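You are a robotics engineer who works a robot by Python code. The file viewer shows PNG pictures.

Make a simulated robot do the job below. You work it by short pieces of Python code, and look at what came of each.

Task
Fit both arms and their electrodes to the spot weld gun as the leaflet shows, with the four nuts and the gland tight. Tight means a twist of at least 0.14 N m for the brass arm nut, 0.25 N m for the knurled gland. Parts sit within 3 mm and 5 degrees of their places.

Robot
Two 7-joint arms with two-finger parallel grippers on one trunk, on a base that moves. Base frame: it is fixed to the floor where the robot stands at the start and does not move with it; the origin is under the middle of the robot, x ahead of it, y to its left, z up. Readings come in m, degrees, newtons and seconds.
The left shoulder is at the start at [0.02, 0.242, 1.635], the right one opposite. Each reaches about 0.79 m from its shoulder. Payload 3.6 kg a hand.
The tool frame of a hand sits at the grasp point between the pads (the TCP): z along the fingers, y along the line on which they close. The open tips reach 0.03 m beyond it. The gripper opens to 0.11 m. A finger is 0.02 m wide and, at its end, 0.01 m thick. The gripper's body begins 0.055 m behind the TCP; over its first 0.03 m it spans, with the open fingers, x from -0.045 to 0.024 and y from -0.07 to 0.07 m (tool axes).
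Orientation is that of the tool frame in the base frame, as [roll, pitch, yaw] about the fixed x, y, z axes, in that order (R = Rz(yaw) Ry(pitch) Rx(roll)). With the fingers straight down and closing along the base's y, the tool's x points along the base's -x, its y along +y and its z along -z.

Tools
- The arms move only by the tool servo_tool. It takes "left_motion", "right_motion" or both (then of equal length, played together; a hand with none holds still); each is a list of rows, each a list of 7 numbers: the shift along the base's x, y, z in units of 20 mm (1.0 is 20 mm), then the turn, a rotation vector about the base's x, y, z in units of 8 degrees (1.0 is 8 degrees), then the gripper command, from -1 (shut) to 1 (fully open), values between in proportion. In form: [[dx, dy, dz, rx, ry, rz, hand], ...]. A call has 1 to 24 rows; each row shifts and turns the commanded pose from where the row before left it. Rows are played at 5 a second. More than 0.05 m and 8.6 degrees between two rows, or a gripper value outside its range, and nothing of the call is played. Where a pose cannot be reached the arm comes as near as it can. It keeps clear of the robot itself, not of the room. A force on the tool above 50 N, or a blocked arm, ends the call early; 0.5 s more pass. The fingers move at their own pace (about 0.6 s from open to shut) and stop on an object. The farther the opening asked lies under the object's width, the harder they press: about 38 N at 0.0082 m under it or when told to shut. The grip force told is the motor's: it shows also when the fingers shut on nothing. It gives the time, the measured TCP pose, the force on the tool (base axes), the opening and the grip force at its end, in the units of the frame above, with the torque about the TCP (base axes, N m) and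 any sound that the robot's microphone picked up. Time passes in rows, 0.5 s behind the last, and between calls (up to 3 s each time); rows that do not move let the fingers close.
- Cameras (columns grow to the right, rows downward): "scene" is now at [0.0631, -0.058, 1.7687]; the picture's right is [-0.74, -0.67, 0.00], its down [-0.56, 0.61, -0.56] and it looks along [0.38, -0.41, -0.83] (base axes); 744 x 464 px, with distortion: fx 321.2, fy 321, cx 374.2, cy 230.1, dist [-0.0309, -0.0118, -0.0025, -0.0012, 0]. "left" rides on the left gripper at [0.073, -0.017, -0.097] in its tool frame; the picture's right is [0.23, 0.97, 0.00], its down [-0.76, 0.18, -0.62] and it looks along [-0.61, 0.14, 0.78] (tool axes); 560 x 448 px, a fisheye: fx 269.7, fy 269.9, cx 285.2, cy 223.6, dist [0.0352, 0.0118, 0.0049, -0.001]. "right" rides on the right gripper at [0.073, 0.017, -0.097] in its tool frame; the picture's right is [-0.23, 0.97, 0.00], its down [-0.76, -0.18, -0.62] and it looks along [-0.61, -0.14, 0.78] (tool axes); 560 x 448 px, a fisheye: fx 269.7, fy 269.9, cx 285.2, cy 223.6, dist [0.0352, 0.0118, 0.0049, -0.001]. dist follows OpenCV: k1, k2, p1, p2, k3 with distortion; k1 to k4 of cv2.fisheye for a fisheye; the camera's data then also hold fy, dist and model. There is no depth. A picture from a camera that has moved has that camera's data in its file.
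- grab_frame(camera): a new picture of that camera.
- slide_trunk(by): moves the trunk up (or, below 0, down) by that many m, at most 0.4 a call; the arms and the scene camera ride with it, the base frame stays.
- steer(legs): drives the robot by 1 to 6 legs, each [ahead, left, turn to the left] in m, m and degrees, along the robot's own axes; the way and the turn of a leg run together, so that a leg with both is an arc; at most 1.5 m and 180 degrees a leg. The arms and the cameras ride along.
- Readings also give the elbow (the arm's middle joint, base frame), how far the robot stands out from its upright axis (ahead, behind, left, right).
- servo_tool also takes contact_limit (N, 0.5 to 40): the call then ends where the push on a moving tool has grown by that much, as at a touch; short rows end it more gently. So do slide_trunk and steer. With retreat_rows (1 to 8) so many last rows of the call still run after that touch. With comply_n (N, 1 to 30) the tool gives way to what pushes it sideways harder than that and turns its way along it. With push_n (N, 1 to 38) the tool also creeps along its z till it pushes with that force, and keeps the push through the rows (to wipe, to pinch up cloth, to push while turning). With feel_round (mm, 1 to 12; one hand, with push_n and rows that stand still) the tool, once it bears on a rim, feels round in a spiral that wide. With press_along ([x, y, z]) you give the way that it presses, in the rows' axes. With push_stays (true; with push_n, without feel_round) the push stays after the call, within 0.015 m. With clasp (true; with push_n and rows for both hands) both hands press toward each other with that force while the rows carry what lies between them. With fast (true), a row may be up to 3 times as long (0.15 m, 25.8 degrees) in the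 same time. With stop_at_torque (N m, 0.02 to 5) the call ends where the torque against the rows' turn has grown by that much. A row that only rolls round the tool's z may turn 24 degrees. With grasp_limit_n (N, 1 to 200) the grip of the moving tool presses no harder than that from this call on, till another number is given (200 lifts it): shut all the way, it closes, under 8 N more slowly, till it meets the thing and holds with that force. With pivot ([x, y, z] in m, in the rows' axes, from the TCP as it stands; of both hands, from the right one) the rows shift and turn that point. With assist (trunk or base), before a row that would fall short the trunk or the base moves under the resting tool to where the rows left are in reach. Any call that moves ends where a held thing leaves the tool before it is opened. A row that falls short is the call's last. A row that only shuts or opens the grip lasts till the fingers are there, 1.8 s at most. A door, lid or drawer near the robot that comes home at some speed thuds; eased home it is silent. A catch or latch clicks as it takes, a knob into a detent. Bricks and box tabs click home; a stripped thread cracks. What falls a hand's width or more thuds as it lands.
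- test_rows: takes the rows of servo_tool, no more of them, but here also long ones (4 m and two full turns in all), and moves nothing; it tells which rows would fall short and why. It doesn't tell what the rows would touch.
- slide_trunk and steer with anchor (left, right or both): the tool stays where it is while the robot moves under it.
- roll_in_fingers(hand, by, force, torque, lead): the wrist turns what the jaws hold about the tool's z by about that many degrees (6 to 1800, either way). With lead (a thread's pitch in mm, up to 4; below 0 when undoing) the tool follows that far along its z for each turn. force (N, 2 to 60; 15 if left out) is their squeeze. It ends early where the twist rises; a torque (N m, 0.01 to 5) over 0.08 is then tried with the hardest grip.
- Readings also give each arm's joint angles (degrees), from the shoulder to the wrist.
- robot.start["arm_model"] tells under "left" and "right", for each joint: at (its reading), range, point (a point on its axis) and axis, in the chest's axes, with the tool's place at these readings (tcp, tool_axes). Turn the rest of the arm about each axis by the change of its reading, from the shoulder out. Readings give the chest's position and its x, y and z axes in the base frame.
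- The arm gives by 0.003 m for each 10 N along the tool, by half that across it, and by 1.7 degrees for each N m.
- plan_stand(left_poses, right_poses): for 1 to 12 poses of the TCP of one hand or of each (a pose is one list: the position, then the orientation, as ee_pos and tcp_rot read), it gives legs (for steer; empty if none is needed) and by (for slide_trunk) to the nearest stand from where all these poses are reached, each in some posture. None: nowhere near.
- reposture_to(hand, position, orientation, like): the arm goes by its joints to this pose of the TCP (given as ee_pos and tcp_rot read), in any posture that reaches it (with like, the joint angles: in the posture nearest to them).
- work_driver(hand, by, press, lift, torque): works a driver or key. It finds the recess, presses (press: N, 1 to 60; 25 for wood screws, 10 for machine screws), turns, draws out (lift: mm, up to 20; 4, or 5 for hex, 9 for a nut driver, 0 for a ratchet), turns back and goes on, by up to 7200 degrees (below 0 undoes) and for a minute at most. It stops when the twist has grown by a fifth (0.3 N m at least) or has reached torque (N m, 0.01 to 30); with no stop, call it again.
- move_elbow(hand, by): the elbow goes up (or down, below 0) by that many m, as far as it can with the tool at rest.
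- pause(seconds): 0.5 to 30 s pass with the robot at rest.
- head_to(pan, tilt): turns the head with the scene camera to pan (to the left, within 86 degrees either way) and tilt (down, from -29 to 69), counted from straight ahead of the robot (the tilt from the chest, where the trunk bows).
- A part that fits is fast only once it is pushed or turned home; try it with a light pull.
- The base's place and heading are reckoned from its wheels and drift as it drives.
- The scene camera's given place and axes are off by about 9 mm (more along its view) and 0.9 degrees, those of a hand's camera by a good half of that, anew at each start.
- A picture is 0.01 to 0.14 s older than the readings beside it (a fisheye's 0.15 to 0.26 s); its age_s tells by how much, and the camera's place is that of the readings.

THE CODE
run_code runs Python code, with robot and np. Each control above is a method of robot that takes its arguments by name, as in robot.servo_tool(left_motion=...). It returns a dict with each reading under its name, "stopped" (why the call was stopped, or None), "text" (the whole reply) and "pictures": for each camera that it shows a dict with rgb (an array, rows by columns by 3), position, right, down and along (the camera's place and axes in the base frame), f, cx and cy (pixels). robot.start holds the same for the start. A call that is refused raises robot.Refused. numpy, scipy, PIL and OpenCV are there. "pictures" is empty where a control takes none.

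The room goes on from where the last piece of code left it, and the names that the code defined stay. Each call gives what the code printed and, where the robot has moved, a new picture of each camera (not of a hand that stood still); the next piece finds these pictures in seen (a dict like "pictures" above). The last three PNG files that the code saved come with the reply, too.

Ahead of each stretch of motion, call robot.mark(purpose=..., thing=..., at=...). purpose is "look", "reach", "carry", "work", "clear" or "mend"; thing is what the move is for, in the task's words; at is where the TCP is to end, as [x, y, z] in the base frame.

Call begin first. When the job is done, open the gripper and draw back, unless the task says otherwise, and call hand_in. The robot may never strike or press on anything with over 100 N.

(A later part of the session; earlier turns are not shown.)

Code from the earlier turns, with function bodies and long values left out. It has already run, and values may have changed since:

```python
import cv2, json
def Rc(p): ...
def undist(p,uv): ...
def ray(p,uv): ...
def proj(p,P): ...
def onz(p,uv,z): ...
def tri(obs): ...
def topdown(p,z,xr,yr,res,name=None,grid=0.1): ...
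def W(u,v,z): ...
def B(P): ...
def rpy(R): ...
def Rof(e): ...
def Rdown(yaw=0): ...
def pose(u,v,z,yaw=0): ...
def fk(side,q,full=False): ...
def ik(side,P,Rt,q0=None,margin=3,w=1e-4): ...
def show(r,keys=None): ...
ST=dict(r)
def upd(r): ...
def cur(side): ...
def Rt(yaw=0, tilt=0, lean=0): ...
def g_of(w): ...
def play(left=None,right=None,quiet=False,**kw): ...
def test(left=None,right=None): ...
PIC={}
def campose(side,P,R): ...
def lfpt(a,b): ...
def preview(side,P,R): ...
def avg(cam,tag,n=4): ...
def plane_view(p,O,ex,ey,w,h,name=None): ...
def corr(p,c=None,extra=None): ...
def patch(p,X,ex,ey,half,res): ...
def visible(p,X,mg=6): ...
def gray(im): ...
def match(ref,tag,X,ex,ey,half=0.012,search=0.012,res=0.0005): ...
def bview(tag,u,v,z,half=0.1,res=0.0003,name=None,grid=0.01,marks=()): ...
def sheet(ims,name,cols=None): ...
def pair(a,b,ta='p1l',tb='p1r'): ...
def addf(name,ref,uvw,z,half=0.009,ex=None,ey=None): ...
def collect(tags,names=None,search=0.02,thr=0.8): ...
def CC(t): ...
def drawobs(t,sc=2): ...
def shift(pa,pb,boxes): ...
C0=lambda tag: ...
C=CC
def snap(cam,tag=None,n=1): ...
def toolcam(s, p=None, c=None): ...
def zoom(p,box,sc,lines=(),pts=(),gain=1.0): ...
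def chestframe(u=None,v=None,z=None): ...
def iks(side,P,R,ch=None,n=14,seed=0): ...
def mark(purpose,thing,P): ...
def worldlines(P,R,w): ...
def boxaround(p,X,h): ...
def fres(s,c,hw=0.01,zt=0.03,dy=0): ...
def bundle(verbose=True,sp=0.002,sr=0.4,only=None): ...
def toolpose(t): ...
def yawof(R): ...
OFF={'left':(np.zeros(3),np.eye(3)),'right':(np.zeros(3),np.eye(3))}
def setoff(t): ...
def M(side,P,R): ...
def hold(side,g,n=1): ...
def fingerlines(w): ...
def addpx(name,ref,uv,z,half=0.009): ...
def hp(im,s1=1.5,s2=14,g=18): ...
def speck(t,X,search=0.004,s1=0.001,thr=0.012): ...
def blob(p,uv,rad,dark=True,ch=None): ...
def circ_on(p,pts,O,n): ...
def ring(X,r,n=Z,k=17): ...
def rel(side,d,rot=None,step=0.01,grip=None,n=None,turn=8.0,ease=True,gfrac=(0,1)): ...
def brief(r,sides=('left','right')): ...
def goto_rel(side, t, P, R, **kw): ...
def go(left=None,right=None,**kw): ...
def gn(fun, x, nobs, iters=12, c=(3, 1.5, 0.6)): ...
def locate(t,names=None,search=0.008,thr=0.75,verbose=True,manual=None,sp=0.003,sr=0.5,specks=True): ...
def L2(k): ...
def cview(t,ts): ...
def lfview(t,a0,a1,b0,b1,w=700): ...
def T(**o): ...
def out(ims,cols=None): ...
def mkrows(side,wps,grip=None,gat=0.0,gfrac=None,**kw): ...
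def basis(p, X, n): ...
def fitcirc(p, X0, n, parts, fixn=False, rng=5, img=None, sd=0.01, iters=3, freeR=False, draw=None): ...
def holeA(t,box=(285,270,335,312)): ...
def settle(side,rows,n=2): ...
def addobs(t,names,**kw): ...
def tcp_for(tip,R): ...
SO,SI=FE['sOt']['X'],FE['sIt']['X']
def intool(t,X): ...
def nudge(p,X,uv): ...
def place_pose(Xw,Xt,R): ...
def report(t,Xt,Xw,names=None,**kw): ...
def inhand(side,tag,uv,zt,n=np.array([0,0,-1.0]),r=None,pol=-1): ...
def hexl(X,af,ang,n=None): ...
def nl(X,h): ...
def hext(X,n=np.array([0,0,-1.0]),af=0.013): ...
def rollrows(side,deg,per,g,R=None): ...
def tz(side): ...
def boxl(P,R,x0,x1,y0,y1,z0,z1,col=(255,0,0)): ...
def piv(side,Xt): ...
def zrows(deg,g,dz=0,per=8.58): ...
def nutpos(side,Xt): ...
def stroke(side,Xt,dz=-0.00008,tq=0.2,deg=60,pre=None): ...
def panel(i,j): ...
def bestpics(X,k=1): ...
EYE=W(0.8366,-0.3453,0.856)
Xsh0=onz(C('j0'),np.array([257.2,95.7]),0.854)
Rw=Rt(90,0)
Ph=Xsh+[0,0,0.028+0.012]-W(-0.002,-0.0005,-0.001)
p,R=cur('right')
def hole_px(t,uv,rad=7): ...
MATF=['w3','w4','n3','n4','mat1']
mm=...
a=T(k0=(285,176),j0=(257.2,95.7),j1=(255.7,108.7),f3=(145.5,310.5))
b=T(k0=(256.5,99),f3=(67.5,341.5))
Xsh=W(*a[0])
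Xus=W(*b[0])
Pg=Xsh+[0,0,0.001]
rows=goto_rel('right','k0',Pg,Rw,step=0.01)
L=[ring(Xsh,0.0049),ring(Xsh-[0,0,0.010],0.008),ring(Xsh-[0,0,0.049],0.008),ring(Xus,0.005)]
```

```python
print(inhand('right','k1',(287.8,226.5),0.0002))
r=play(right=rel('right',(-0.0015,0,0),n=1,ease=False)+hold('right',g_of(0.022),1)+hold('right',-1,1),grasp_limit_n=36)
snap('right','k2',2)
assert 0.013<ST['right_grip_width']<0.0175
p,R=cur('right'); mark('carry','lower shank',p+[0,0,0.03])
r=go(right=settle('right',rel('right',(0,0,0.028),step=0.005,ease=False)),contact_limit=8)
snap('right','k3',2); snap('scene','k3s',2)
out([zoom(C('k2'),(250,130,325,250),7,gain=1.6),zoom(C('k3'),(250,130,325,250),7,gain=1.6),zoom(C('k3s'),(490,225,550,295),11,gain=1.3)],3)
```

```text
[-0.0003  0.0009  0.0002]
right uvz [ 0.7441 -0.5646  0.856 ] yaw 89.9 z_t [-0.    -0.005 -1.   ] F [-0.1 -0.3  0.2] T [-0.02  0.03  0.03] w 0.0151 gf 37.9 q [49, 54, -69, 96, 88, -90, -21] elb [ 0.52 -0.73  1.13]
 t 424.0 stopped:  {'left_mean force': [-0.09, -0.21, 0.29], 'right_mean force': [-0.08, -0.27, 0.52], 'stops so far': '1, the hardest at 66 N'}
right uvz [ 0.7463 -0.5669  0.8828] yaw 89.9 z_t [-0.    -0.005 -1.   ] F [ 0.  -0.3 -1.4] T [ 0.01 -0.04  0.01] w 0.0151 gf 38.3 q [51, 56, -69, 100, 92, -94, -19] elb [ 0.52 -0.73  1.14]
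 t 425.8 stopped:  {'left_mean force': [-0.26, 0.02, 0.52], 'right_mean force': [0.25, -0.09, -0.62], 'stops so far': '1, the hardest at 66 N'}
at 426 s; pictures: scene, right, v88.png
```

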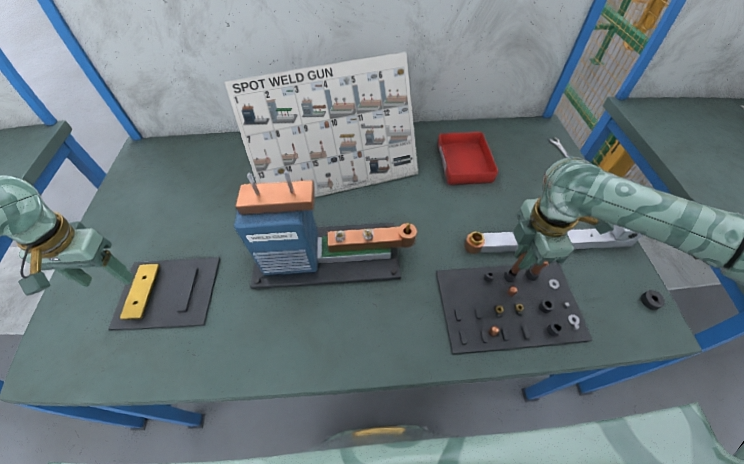

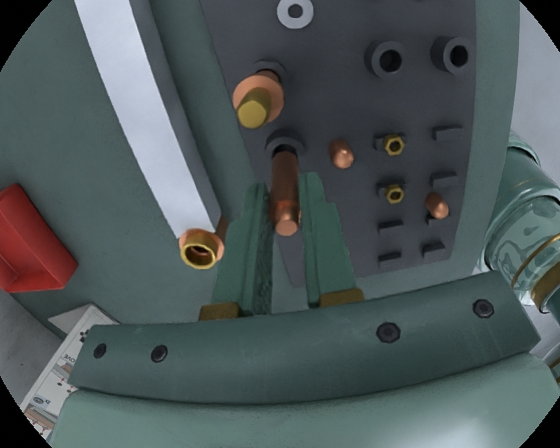

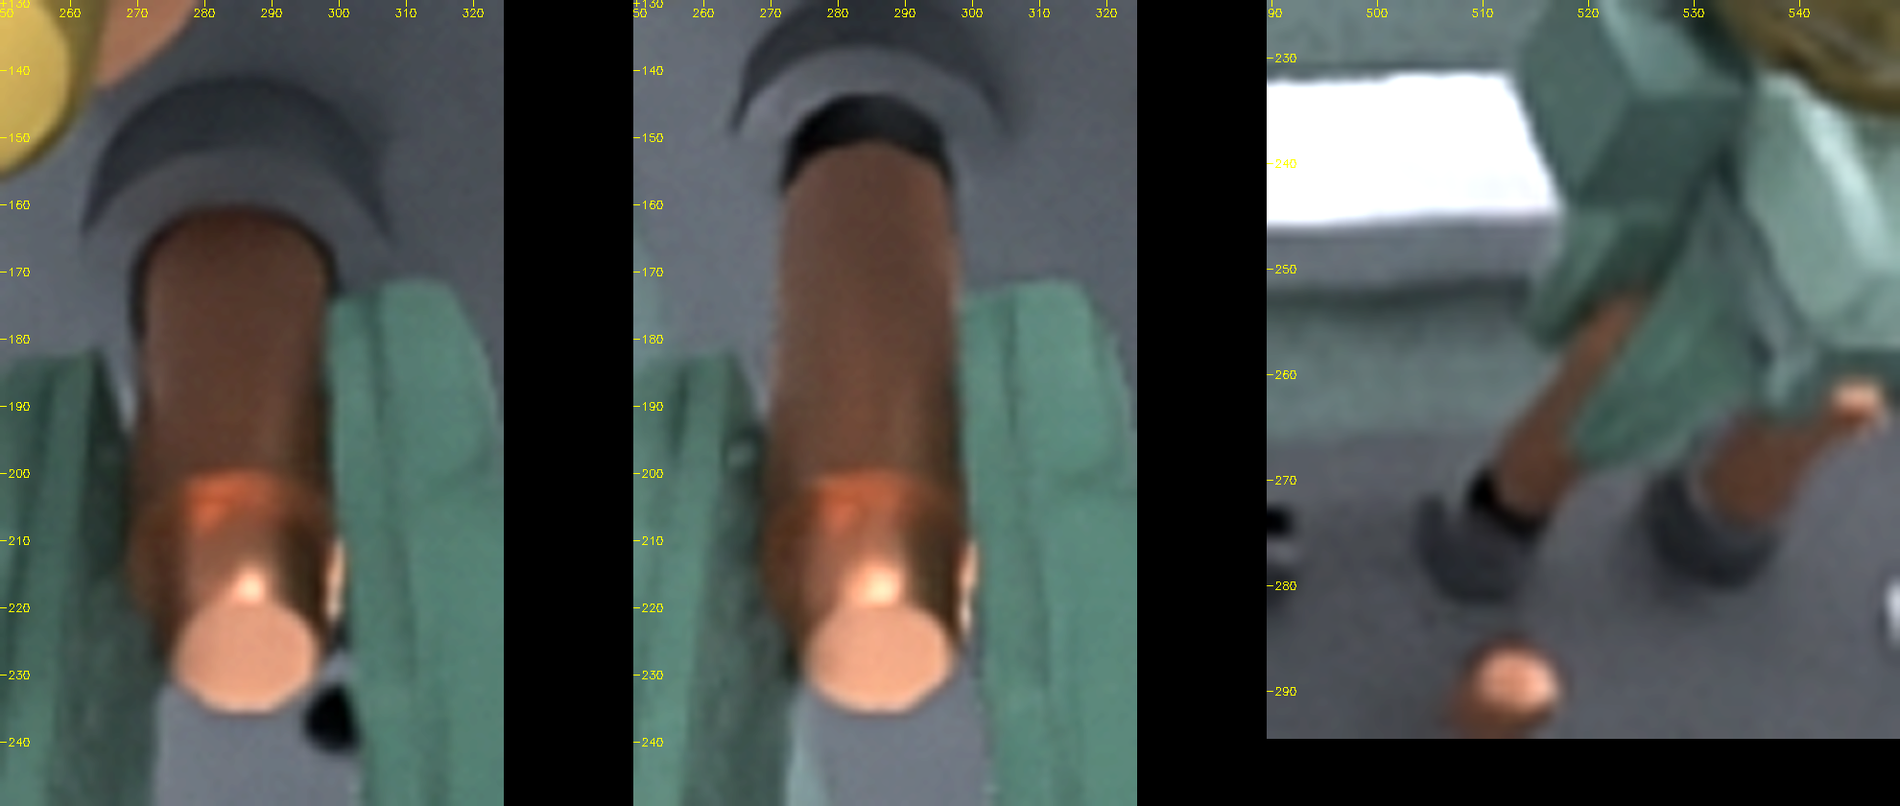

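```python
tc=toolcam('right',PIC['k3'])
HT=inhand('right','k3',(286.0,227.3),0.0005); HB=np.array([HT[0],-0.0003,0.0675]); print(HT)
ims=[zoom(tc,(250,130,325,250),7,[ring(HT,0.005),ring(HB,0.007),ring(HB-[0,0,0.02],0.008)],gain=1.6)]
Rp=Rt(90,0); OFF['right']=(W(-0.002,0.0,-0.0018),np.eye(3))
TTOP=EYE+[0,0,0.0255]
Ph=place_pose(TTOP+[0,0,0.006],HB,Rp)-OFF['right'][0]; p,R=cur('right')
mark('carry','lower shank',Ph)
rows=mkrows('right',[(p+W(0.005,0.015,0.04),Rp),(Ph+W(-0.04,-0.1,0.008),Rp),(Ph+W(-0.003,-0.006,0.008),Rp),(Ph,Rp)],step=0.03)
r=go(right=settle('right',rows))
snap('right','k4',2); snap('scene','k4s',2)
e=report('k4',HB,TTOP,None)
c=C('k4'); P,R=toolpose('k4')
L=[(ring(EYE,0.0088),(255,0,0)),(ring(EYE,0.02),(255,0,0)),(ring(TTOP,0.0025),(255,0,0)),(ring(P+R@HB,0.007),(0,255,0)),(ring(SO,0.003),(255,0,0))]
out(ims+[zoom(c,(240,95,330,205),7,gain=1.2),zoom(c,(240,95,330,205),7,L,gain=1.2)],3)
```

```text
[-0.0008 -0.      0.0005]
right uvz [ 0.8384 -0.3437  0.9556] yaw 90.4 z_t [-0.     0.005 -1.   ] F [ 0.6 -0.1  0.1] T [0.01 0.   0.01] w 0.0151 gf 38.5 q [70, 19, -75, 77, 102, -110, 0] elb [ 0.65 -0.56  1.15]
 t 428.5 stopped:  {'left_mean force': [-0.14, 0.38, -0.06], 'right_mean force': [0.5, 0.04, -0.87], 'stops so far': '1, the hardest at 66 N'}
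k4 13 {'L20': 0.3, 'L40': 0.2, 'L41': 0.0, 'L42': 0.3, 'L50': 0.2, 'L51': 0.1, 'scF': 0.4, 'scN': 1.6, 'mat1': 0.2, 'mat2': 1.0, 'k2': 0.8, 'k4': 0.3, 'k5': 2.0}
off right [-3.  -0.2 -0.5] [-0.04  0.07  0.  ]
part - target (mm) [-1.02  2.55  6.1 ]
at 429 s; pictures: scene, right, v89.png
```

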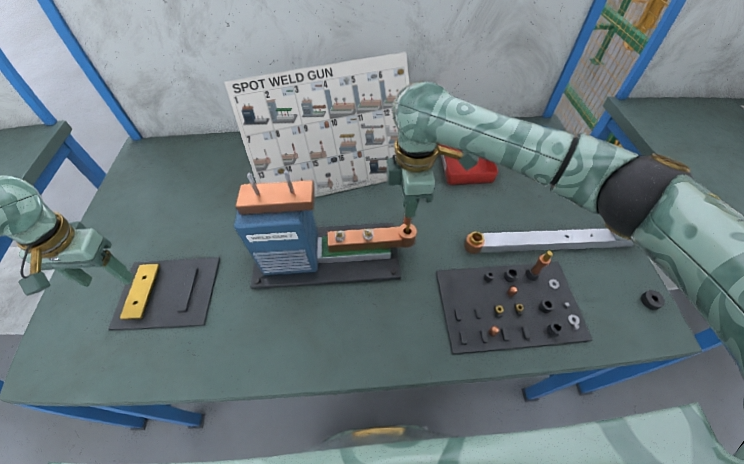

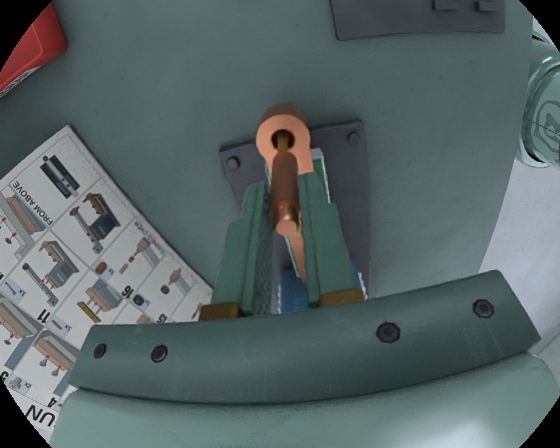

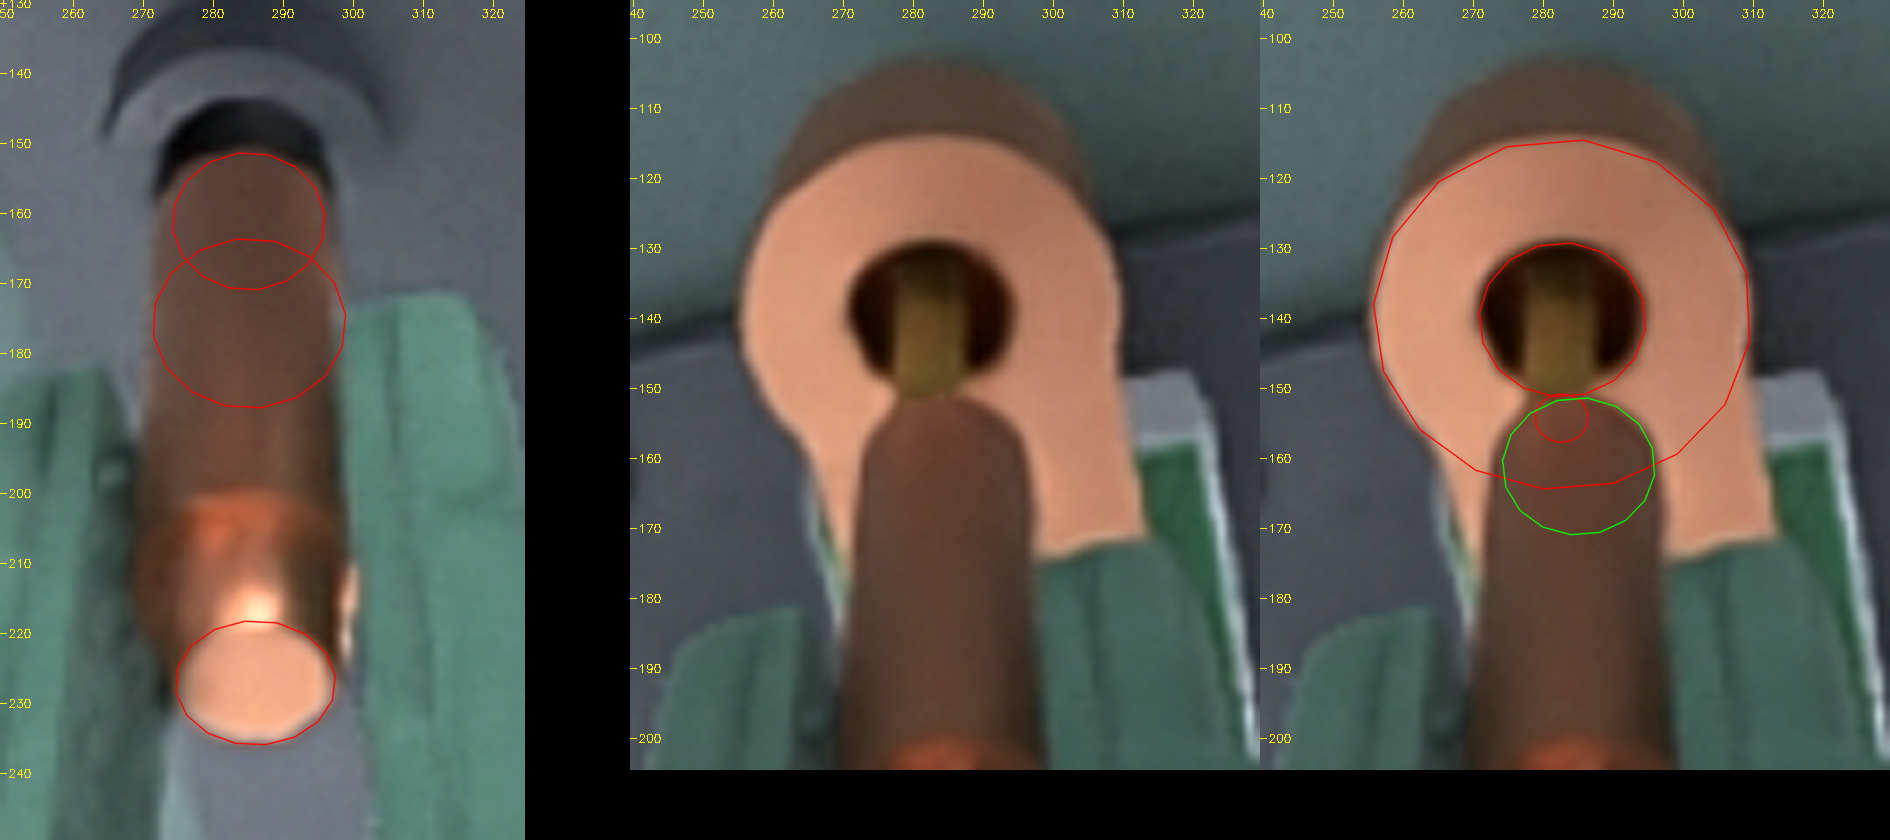

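```python
p,R=cur('right'); mark('carry','lower shank',p+W(0.0009,-0.0026,-0.052))
rows=rel('right',(0.0009,-0.0026,-0.001),n=1,ease=False)+hold('right',-1,1)+[[0,0,-0.1,0,0,0,-1] for i in range(5)]+[[0,0,-0.2,0,0,0,-1] for i in range(4)]+[[0,0,-0.125,0,0,0,-1] for i in range(12)]
r=go(right=rows,contact_limit=4)
snap('right','k5',2)
e=report('k5',HB,EYE,None)
c=C('k5'); P,R=toolpose('k5')
L=[(ring(EYE,0.0088),(255,0,0)),(ring(EYE,0.02),(255,0,0)),(ring(P+R@HB,0.007),(0,255,0))]
out([zoom(c,(240,115,330,240),7,gain=1.2),zoom(c,(240,115,330,240),7,L,gain=1.2)],2)
```

```text
right uvz [ 0.8378 -0.3457  0.9012] yaw 90.4 z_t [ 0.002  0.005 -1.   ] F [1.1 2.6 1.4] T [ 0.04 -0.04  0.03] w 0.0151 gf 38.0 q [65, 17, -75, 71, 94, -103, -6] elb [ 0.64 -0.56  1.13]
 t 433.4 stopped:  {'stops so far': '1, the hardest at 66 N'}
k5 9 {'L40': 0.1, 'L41': 0.0, 'L42': 0.5, 'L50': 0.4, 'L51': 0.2, 'mat1': 0.3, 'k2': 0.3, 'k4': 0.4, 'k5': 0.5}
off right [-1.6 -0.9  0.7] [ 0.01  0.01 -0.1 ]
part - target (mm) [ -0.01  -0.17 -21.6 ]
at 433 s; pictures: scene, right, v90.png
```

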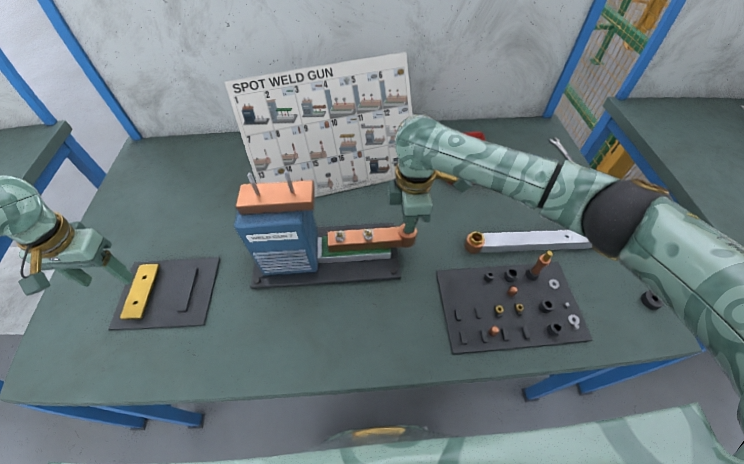

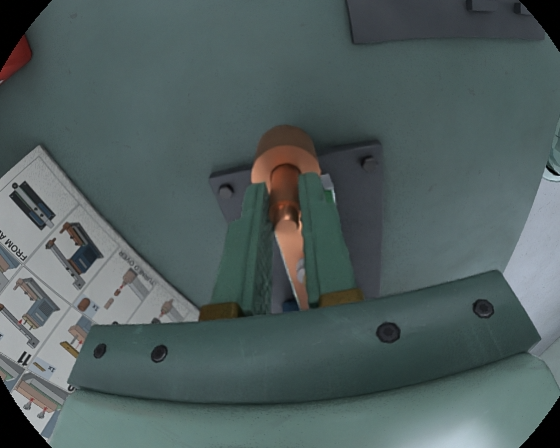

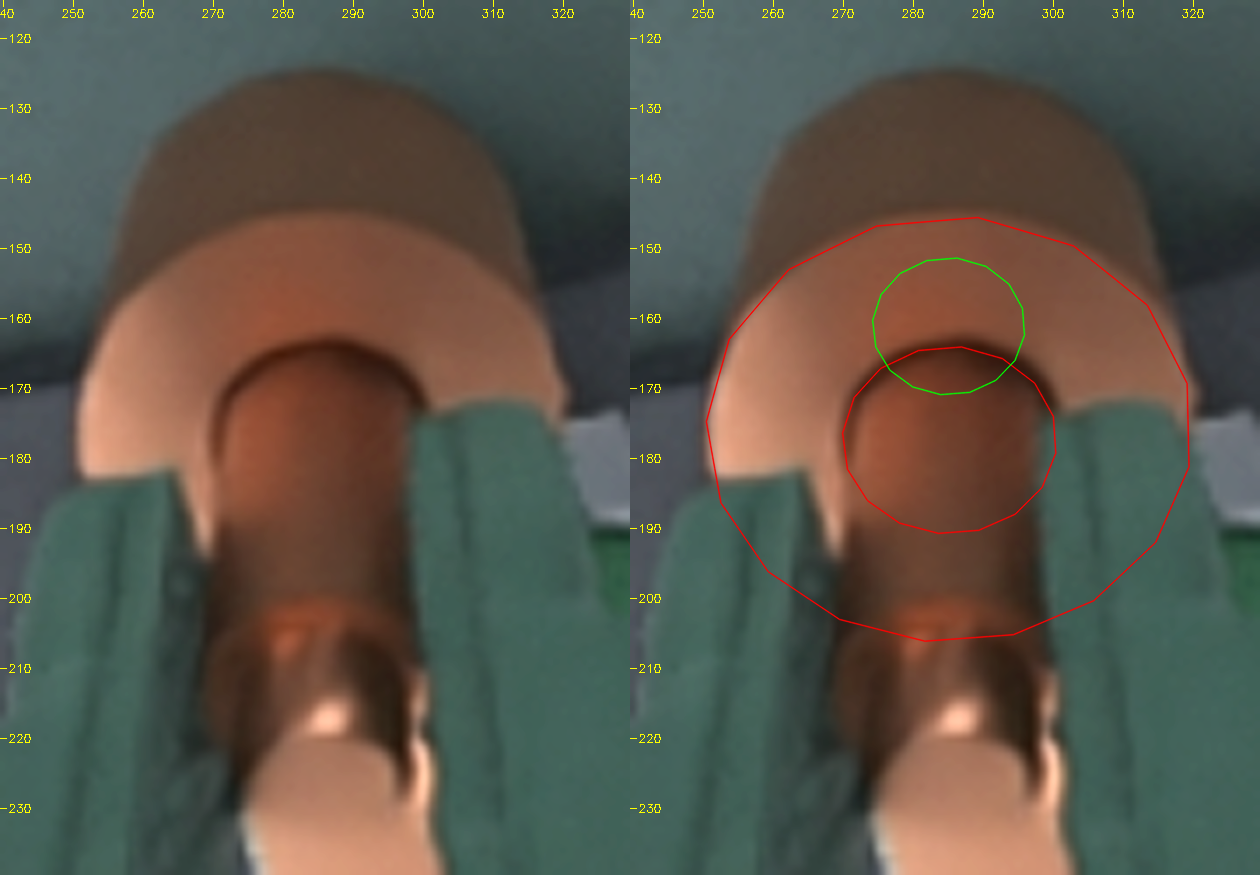

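```python
p,R=cur('right'); mark('work','lower shank',p-[0,0,0.003])
r=play(right=rel('right',(0,0.0004,0),n=1,ease=False)+hold('right',-1,9),push_n=28)
snap('right','k6',2)
e=report('k6',HB,EYE,None)
out([zoom(C('k5'),(240,115,330,245),7,gain=1.2),zoom(C('k6'),(240,115,330,245),7,gain=1.2)],2)
```

```text
right uvz [ 0.8374 -0.3458  0.8947] yaw 90.4 z_t [ 0.003  0.005 -1.   ] F [-1.8 -1.4 23.7] T [-0.02  0.11  0.02] w 0.0155 gf 37.9 q [64, 16, -75, 70, 93, -102, -8] elb [ 0.64 -0.55  1.12]
 t 435.8 stopped:  {'left_mean force': [-0.1, 0.13, 0.14], 'right_mean force': [-1.92, 0.12, 22.94], 'stops so far': '1, the hardest at 66 N'}
k6 8 {'L40': 0.1, 'L41': 0.2, 'L42': 0.3, 'L50': 0.4, 'L51': 0.7, 'mat1': 0.2, 'k2': 0.9, 'k4': 0.2}
off right [-1.2 -0.5 -0.8] [ 0.14 -0.17 -0.04]
part - target (mm) [  0.33   0.38 -29.56]
at 436 s; pictures: scene, right, v91.png
```

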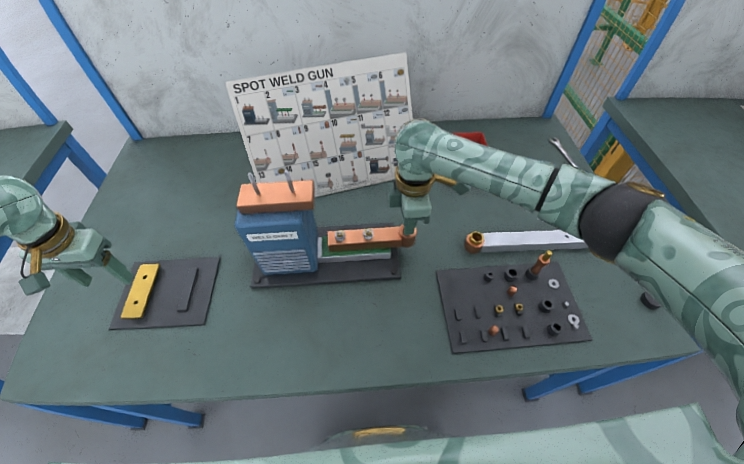

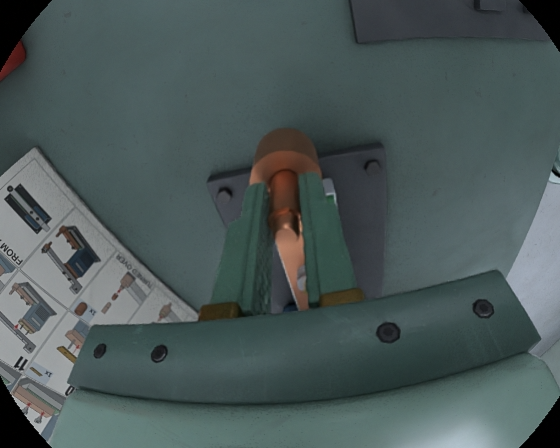

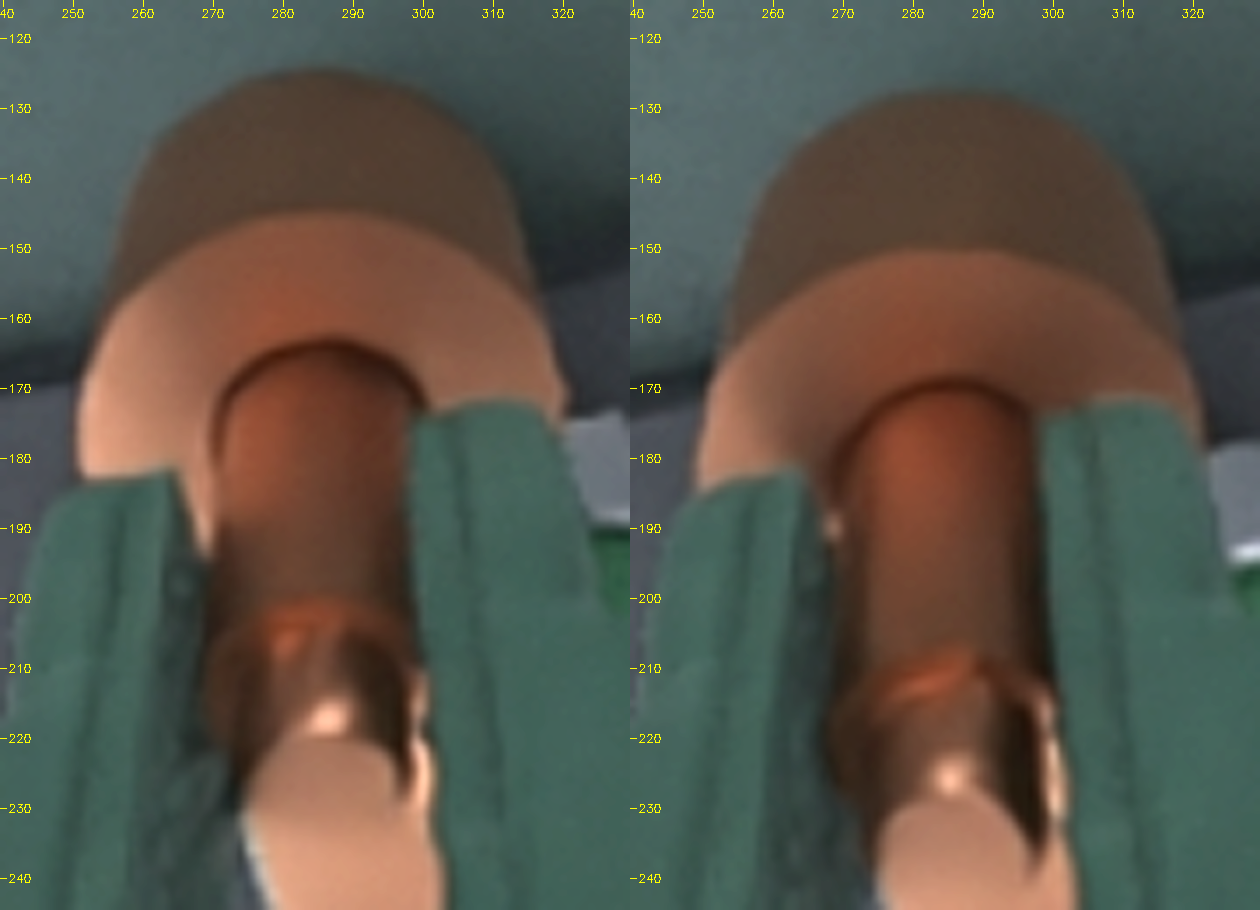

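```python
r=play(right=rel('right',(0,0,0.007),n=3,ease=False)+hold('right',-1,3))
print(r.get('right_mean force'))
r=play(right=rel('right',(0,0,0.0015),n=2,ease=False)+hold('right',-1,3))
snap('right','k7',2)
e=report('k7',HB,EYE,None)
out([zoom(C('k6'),(240,115,330,255),7,gain=1.2),zoom(C('k7'),(240,115,330,255),7,gain=1.2)],2)
```

```text
right uvz [ 0.8376 -0.3459  0.8947] yaw 90.4 z_t [ 0.003  0.007 -1.   ] F [1.  1.3 9.3] T [0.09 0.02 0.05] w 0.0151 gf 38.2 q [64, 16, -75, 70, 93, -102, -8] elb [ 0.64 -0.56  1.12]
 t 437.0 stopped:  {'left_mean force': [0.04, 0.47, 0.33], 'right_mean force': [0.97, 1.08, 9.68], 'stops so far': '1, the hardest at 66 N'}
[0.97, 1.08, 9.68]
right uvz [ 0.8376 -0.3459  0.8947] yaw 90.3 z_t [ 0.002  0.009 -1.   ] F [1.4 1.6 8.1] T [ 0.07  0.01 -0.01] w 0.0151 gf 37.9 q [64, 16, -75, 70, 93, -102, -8] elb [ 0.64 -0.56  1.12]
 t 438.1 stopped:  {'left_mean force': [0.0, -0.21, -0.12], 'right_mean force': [1.27, 0.84, 7.31], 'stops so far': '1, the hardest at 66 N'}
k7 9 {'L40': 0.1, 'L41': 0.2, 'L42': 0.3, 'L50': 0.4, 'L51': 0.7, 'mat1': 0.6, 'k2': 0.1, 'k4': 0.2, 'k5': 0.7}
off right [-1.2 -0.3 -1.4] [ 0.02 -0.21 -0.04]
part - target (mm) [  0.44   0.57 -30.23]
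at 438 s; pictures: scene, v92.png
```

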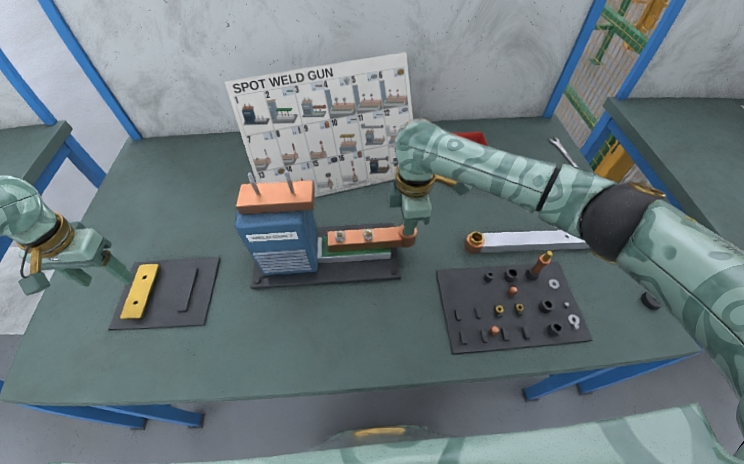

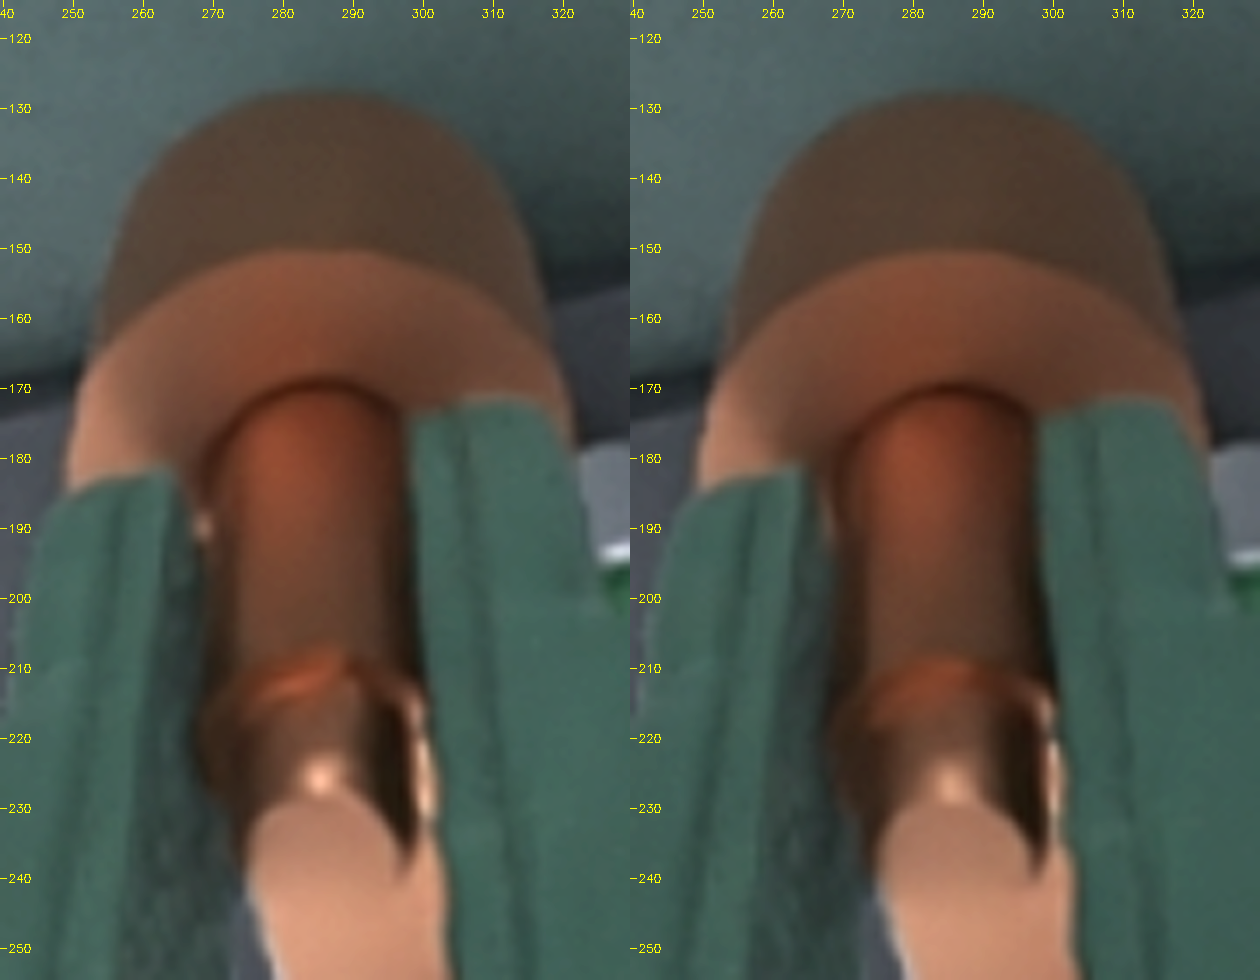

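```python
r=play(right=rel('right',(0,0,0.0065),n=4,ease=False)+hold('right',-1,3))
snap('right','k8',2)
e=report('k8',HB,EYE,None)
out([zoom(C('k7'),(240,115,330,255),7,gain=1.2),zoom(C('k8'),(240,115,330,255),7,gain=1.2)],2)
```

```text
right uvz [ 0.8384 -0.3452  0.8985] yaw 90.4 z_t [ 0.003  0.007 -1.   ] F [ 2.6  3.4 -1.4] T [ 0.11 -0.07  0.04] w 0.0151 gf 37.7 q [64, 17, -75, 71, 93, -103, -7] elb [ 0.64 -0.56  1.13]
 t 439.6 stopped:  {'left_mean force': [0.23, -0.01, 0.25], 'right_mean force': [2.9, 1.55, -1.81], 'stops so far': '1, the hardest at 66 N'}
k8 9 {'L40': 0.0, 'L41': 0.2, 'L42': 0.3, 'L50': 0.3, 'L51': 0.4, 'mat1': 0.4, 'k2': 0.2, 'k4': 0.1, 'k5': 0.9}
off right [-2.6 -1.2 -1.3] [ 0.06 -0.08 -0.06]
part - target (mm) [ -0.19   0.29 -26.26]
at 440 s; pictures: scene, right, v93.png
```

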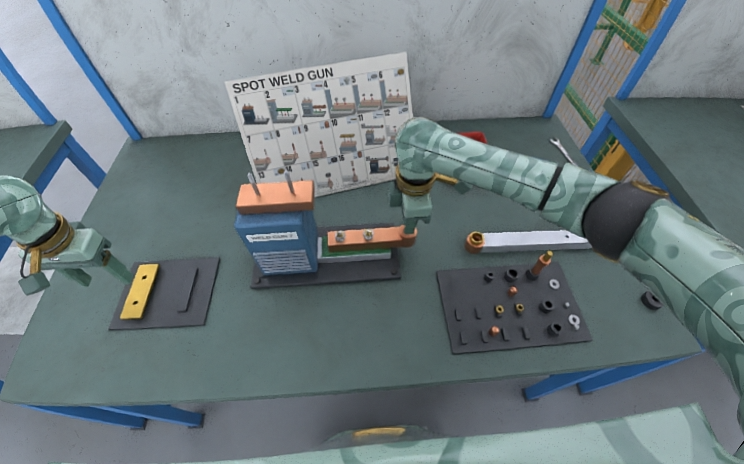

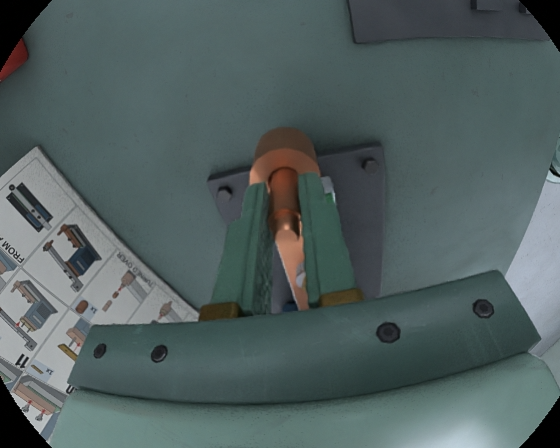

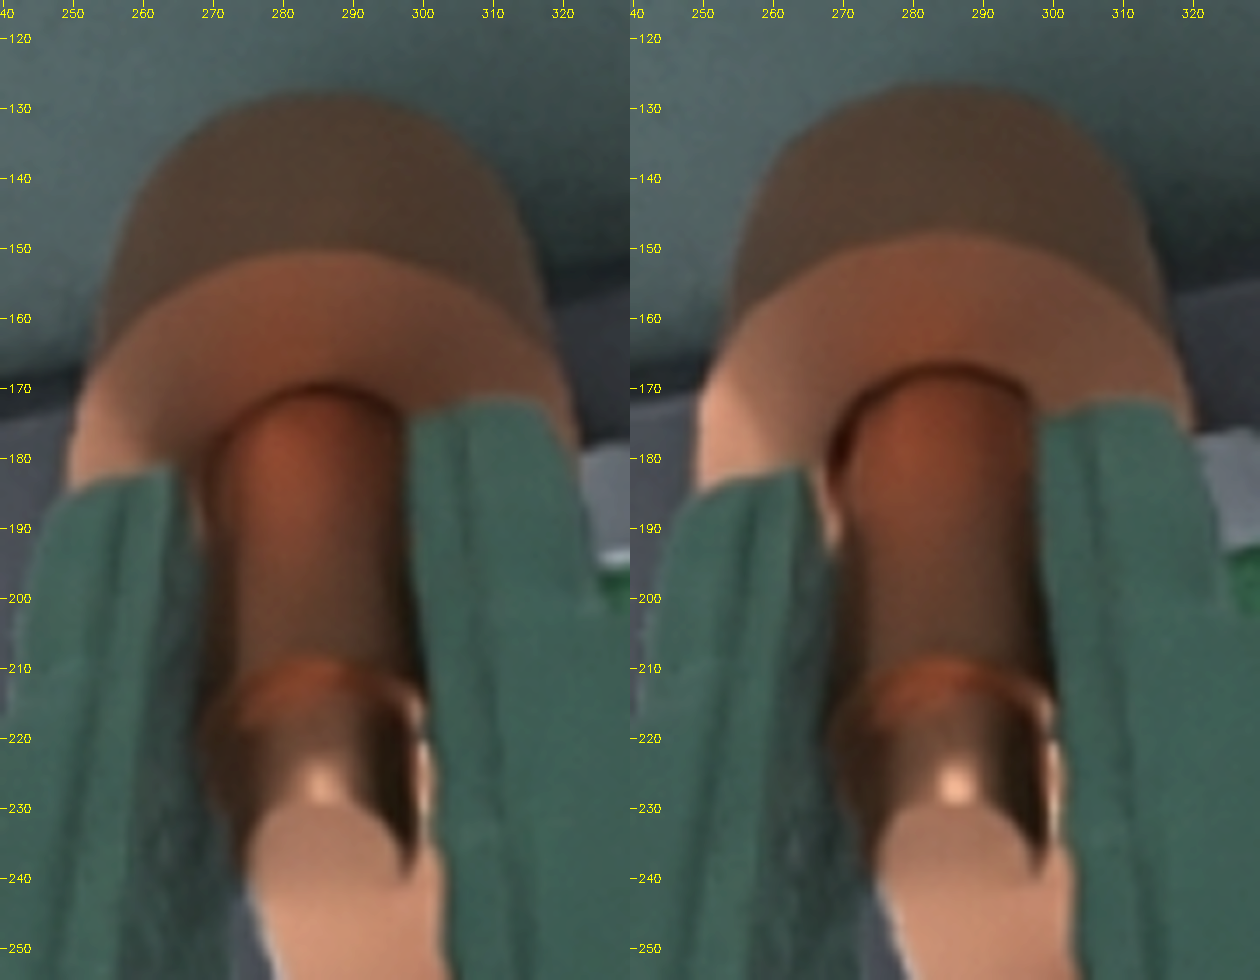

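```python
p,R=cur('right'); mark('work','lower shank',p-[0,0,0.004])
r=go(right=rel('right',(0.0003,0.0002,0.02),step=0.007),contact_limit=8)
rows=[[0,0,-0.25,0,0,0,-1] for i in range(3)]+[[0,0,-0.075,0,0,0,-1] for i in range(10)]
r=go(right=settle('right',rows),contact_limit=5); print(r['text'][-400:])
snap('right','k9',2)
e=report('k9',HB,EYE,None)
out([zoom(C('k7'),(240,115,330,255),7,gain=1.2),zoom(C('k9'),(240,115,330,255),7,gain=1.2)],2)
```

```text
right uvz [ 0.8384 -0.3474  0.9173] yaw 90.2 z_t [-0.     0.003 -1.   ] F [-0.1 -0.  -1.4] T [-0.    0.01  0.03] w 0.0151 gf 38.2 q [66, 18, -75, 73, 96, -106, -4] elb [ 0.64 -0.56  1.14]
 t 440.9 stopped:  {'stops so far': '1, the hardest at 66 N'}
right uvz [ 0.838  -0.3475  0.8961] yaw 90.4 z_t [-0.002  0.009 -1.   ] F [-0.7  2.  -1.1] T [0.12 0.   0.  ] w 0.0151 gf 38.1 q [64, 17, -75, 70, 93, -102, -7] elb [ 0.64 -0.56  1.12]
 t 443.8 stopped: stopped in row 12 (right hand): the force on the tool changed by as much as was asked; the {'stops so far': '1, the hardest at 66 N'}
ds out: [0.574, 0.316, 0.59, 0.377]
chest position: [0.2428, -0.3577, 1.2742]
chest axes: [[0.9385, -0.3357, -0.081], [0.3367, 0.9416, -0.0005], [0.0765, -0.0268, 0.9967]]
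head pan, tilt: [-5.1, 54.9]
stops so far: 1, the hardest at 66 N
stopped in row 12 (right hand): the force on the tool changed by as much as was asked; the commanded pose now lies on the row's line, as far along as the tool got
k9 9 {'L40': 0.1, 'L41': 0.2, 'L42': 0.3, 'L50': 0.4, 'L51': 0.9, 'mat1': 0.2, 'k2': 0.6, 'k4': 0.3, 'k5': 0.4}
off right [-2.   1.1 -2.8] [-0.1  -0.19 -0.1 ]
part - target (mm) [ -0.19   0.15 -30.21]
at 444 s; pictures: scene, right, v94.png
```

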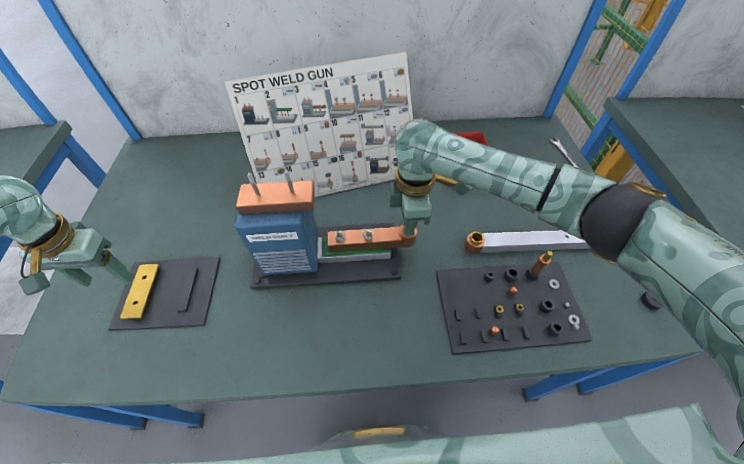

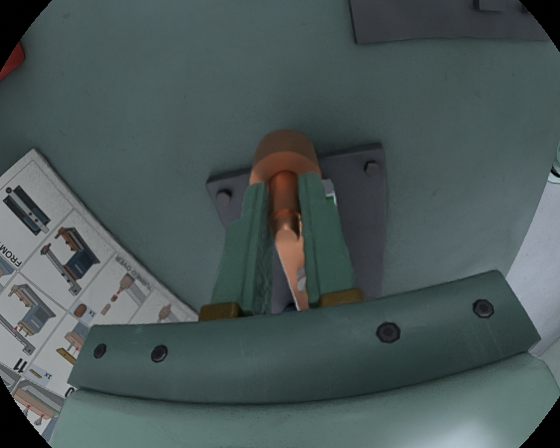

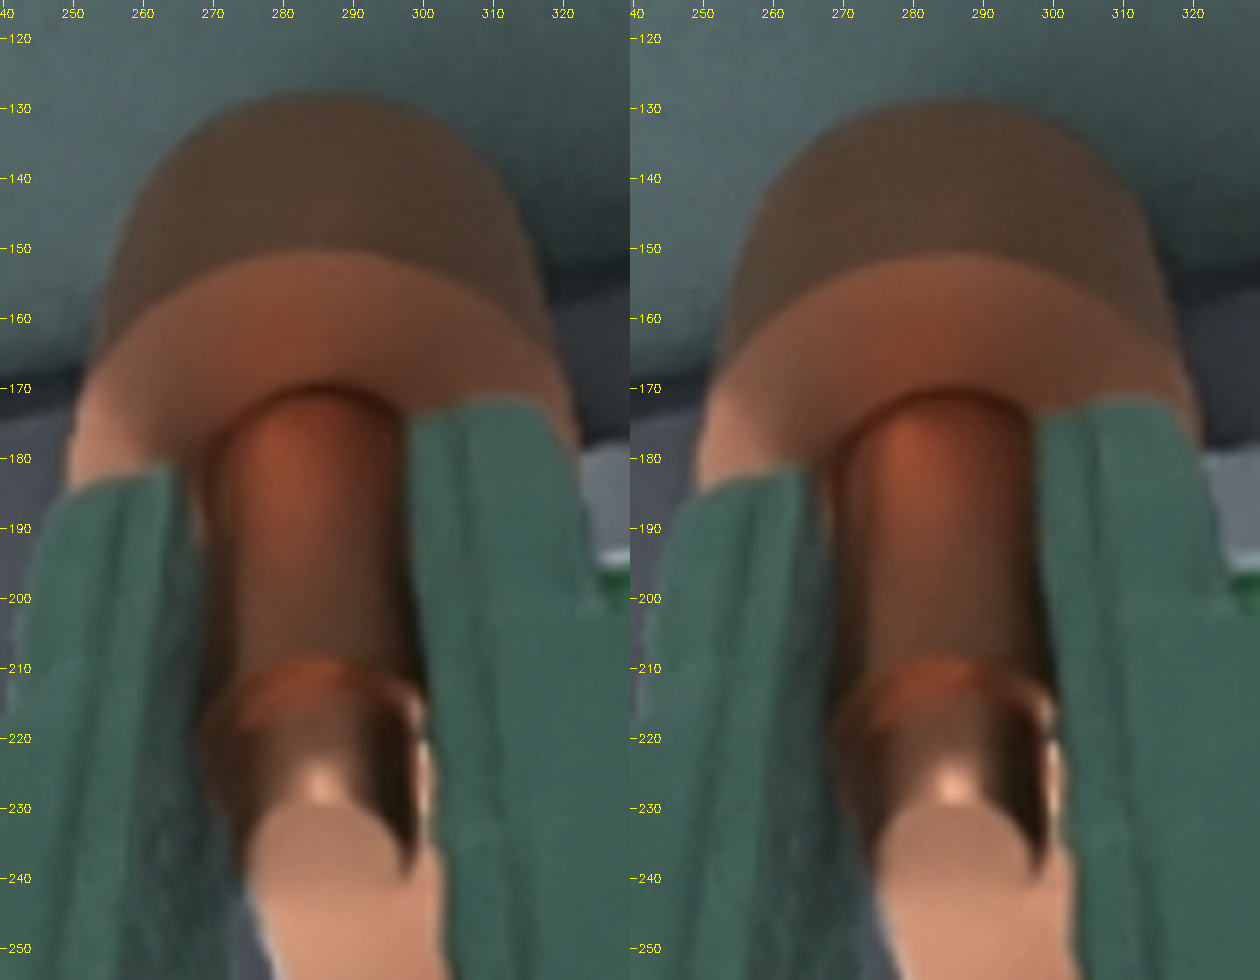

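```python
go(right=hold('right',g_of(0.022),1)+rel('right',(0,0.0003,0.026),step=0.01,grip=g_of(0.022))+hold('right',g_of(0.022),1))
r=play(right=hold('right',-1,1),grasp_limit_n=200)
snap('right','k10',2)
assert ST['right_grip_width']<0.0125
r=play(right=hold('right',-1,12),push_n=38); print(r['text'][-300:])
snap('right','k11',2)
e=report('k10',HB,EYE,None); e=report('k11',HB,EYE,None)
out([zoom(C('k10'),(240,105,330,235),7,gain=1.2),zoom(C('k11'),(240,105,330,235),7,gain=1.2)],2)
```

```text
right uvz [ 0.8385 -0.3475  0.92  ] yaw 90.4 z_t [-0.002  0.009 -1.   ] F [-0.1 -0.4 -0.3] T [-0.02  0.    0.  ] w 0.0224 gf 0.2 q [66, 18, -75, 73, 96, -106, -4] elb [ 0.64 -0.56  1.13]
 t 445.4 stopped:  {'stops so far': '1, the hardest at 66 N'}
right uvz [ 0.8391 -0.3475  0.9201] yaw 90.4 z_t [-0.004  0.007 -1.   ] F [-0.8  0.   0.3] T [-0.01  0.02 -0.04] w 0.0105 gf 37.0 q [66, 18, -75, 73, 97, -106, -4] elb [ 0.64 -0.56  1.13]
 t 445.9 stopped:  {'left_mean force': [-0.01, -0.06, 0.02], 'right_mean force': [-0.17, 0.19, 0.02], 'stops so far': '1, the hardest at 66 N'}
right uvz [ 0.8392 -0.3451  0.9191] yaw 90.5 z_t [ 0.005  0.007 -1.   ] F [-2.7 -3.6 38.1] T [-0.17  0.2   0.01] w 0.0106 gf 38.0 q [66, 17, -74, 72, 96, -105, -5] elb [ 0.64 -0.56  1.13]
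 t 448.6 stopped:  {'left_mean force': [0.15, 0.0, -0.27], 'right_mean force': [-3.95, -2.19, 32.4], 'stops so far': '1, the hardest at 66 N'}
0.387, 0.376]
robot x, y, heading: [0.2161, -0.3468, -19.5]
stands out: [0.574, 0.317, 0.59, 0.381]
chest position: [0.2386, -0.3564, 1.2743]
chest axes: [[0.9387, -0.3358, -0.0779], [0.3368, 0.9416, -0.0002], [0.0735, -0.026, 0.997]]
head pan, tilt: [-5.1, 54.9]
stops so far: 1, the hardest at 66 N
k10 11 {'L40': 0.2, 'L41': 0.1, 'L42': 0.4, 'L50': 0.3, 'L51': 0.1, 'scN': 0.8, 'mat1': 0.3, 'mat2': 0.5, 'k2': 0.4, 'k4': 1.1, 'k5': 1.0}
off right [-2.5  0.4 -1.3] [-0.09 -0.36 -0.01]
part - target (mm) [ 0.51 -0.52 -4.73]
k11 11 {'L40': 0.1, 'L41': 0.0, 'L42': 0.3, 'L50': 0.2, 'L51': 0.2, 'scN': 0.4, 'mat1': 0.8, 'mat2': 1.3, 'k2': 0.3, 'k4': 0.5, 'k5': 0.4}
off right [-2.5 -1.1 -0.8] [-0.08 -0.14 -0.12]
part - target (mm) [ 0.97  0.33 -5.18]
at 449 s; pictures: scene, right, v95.png
```

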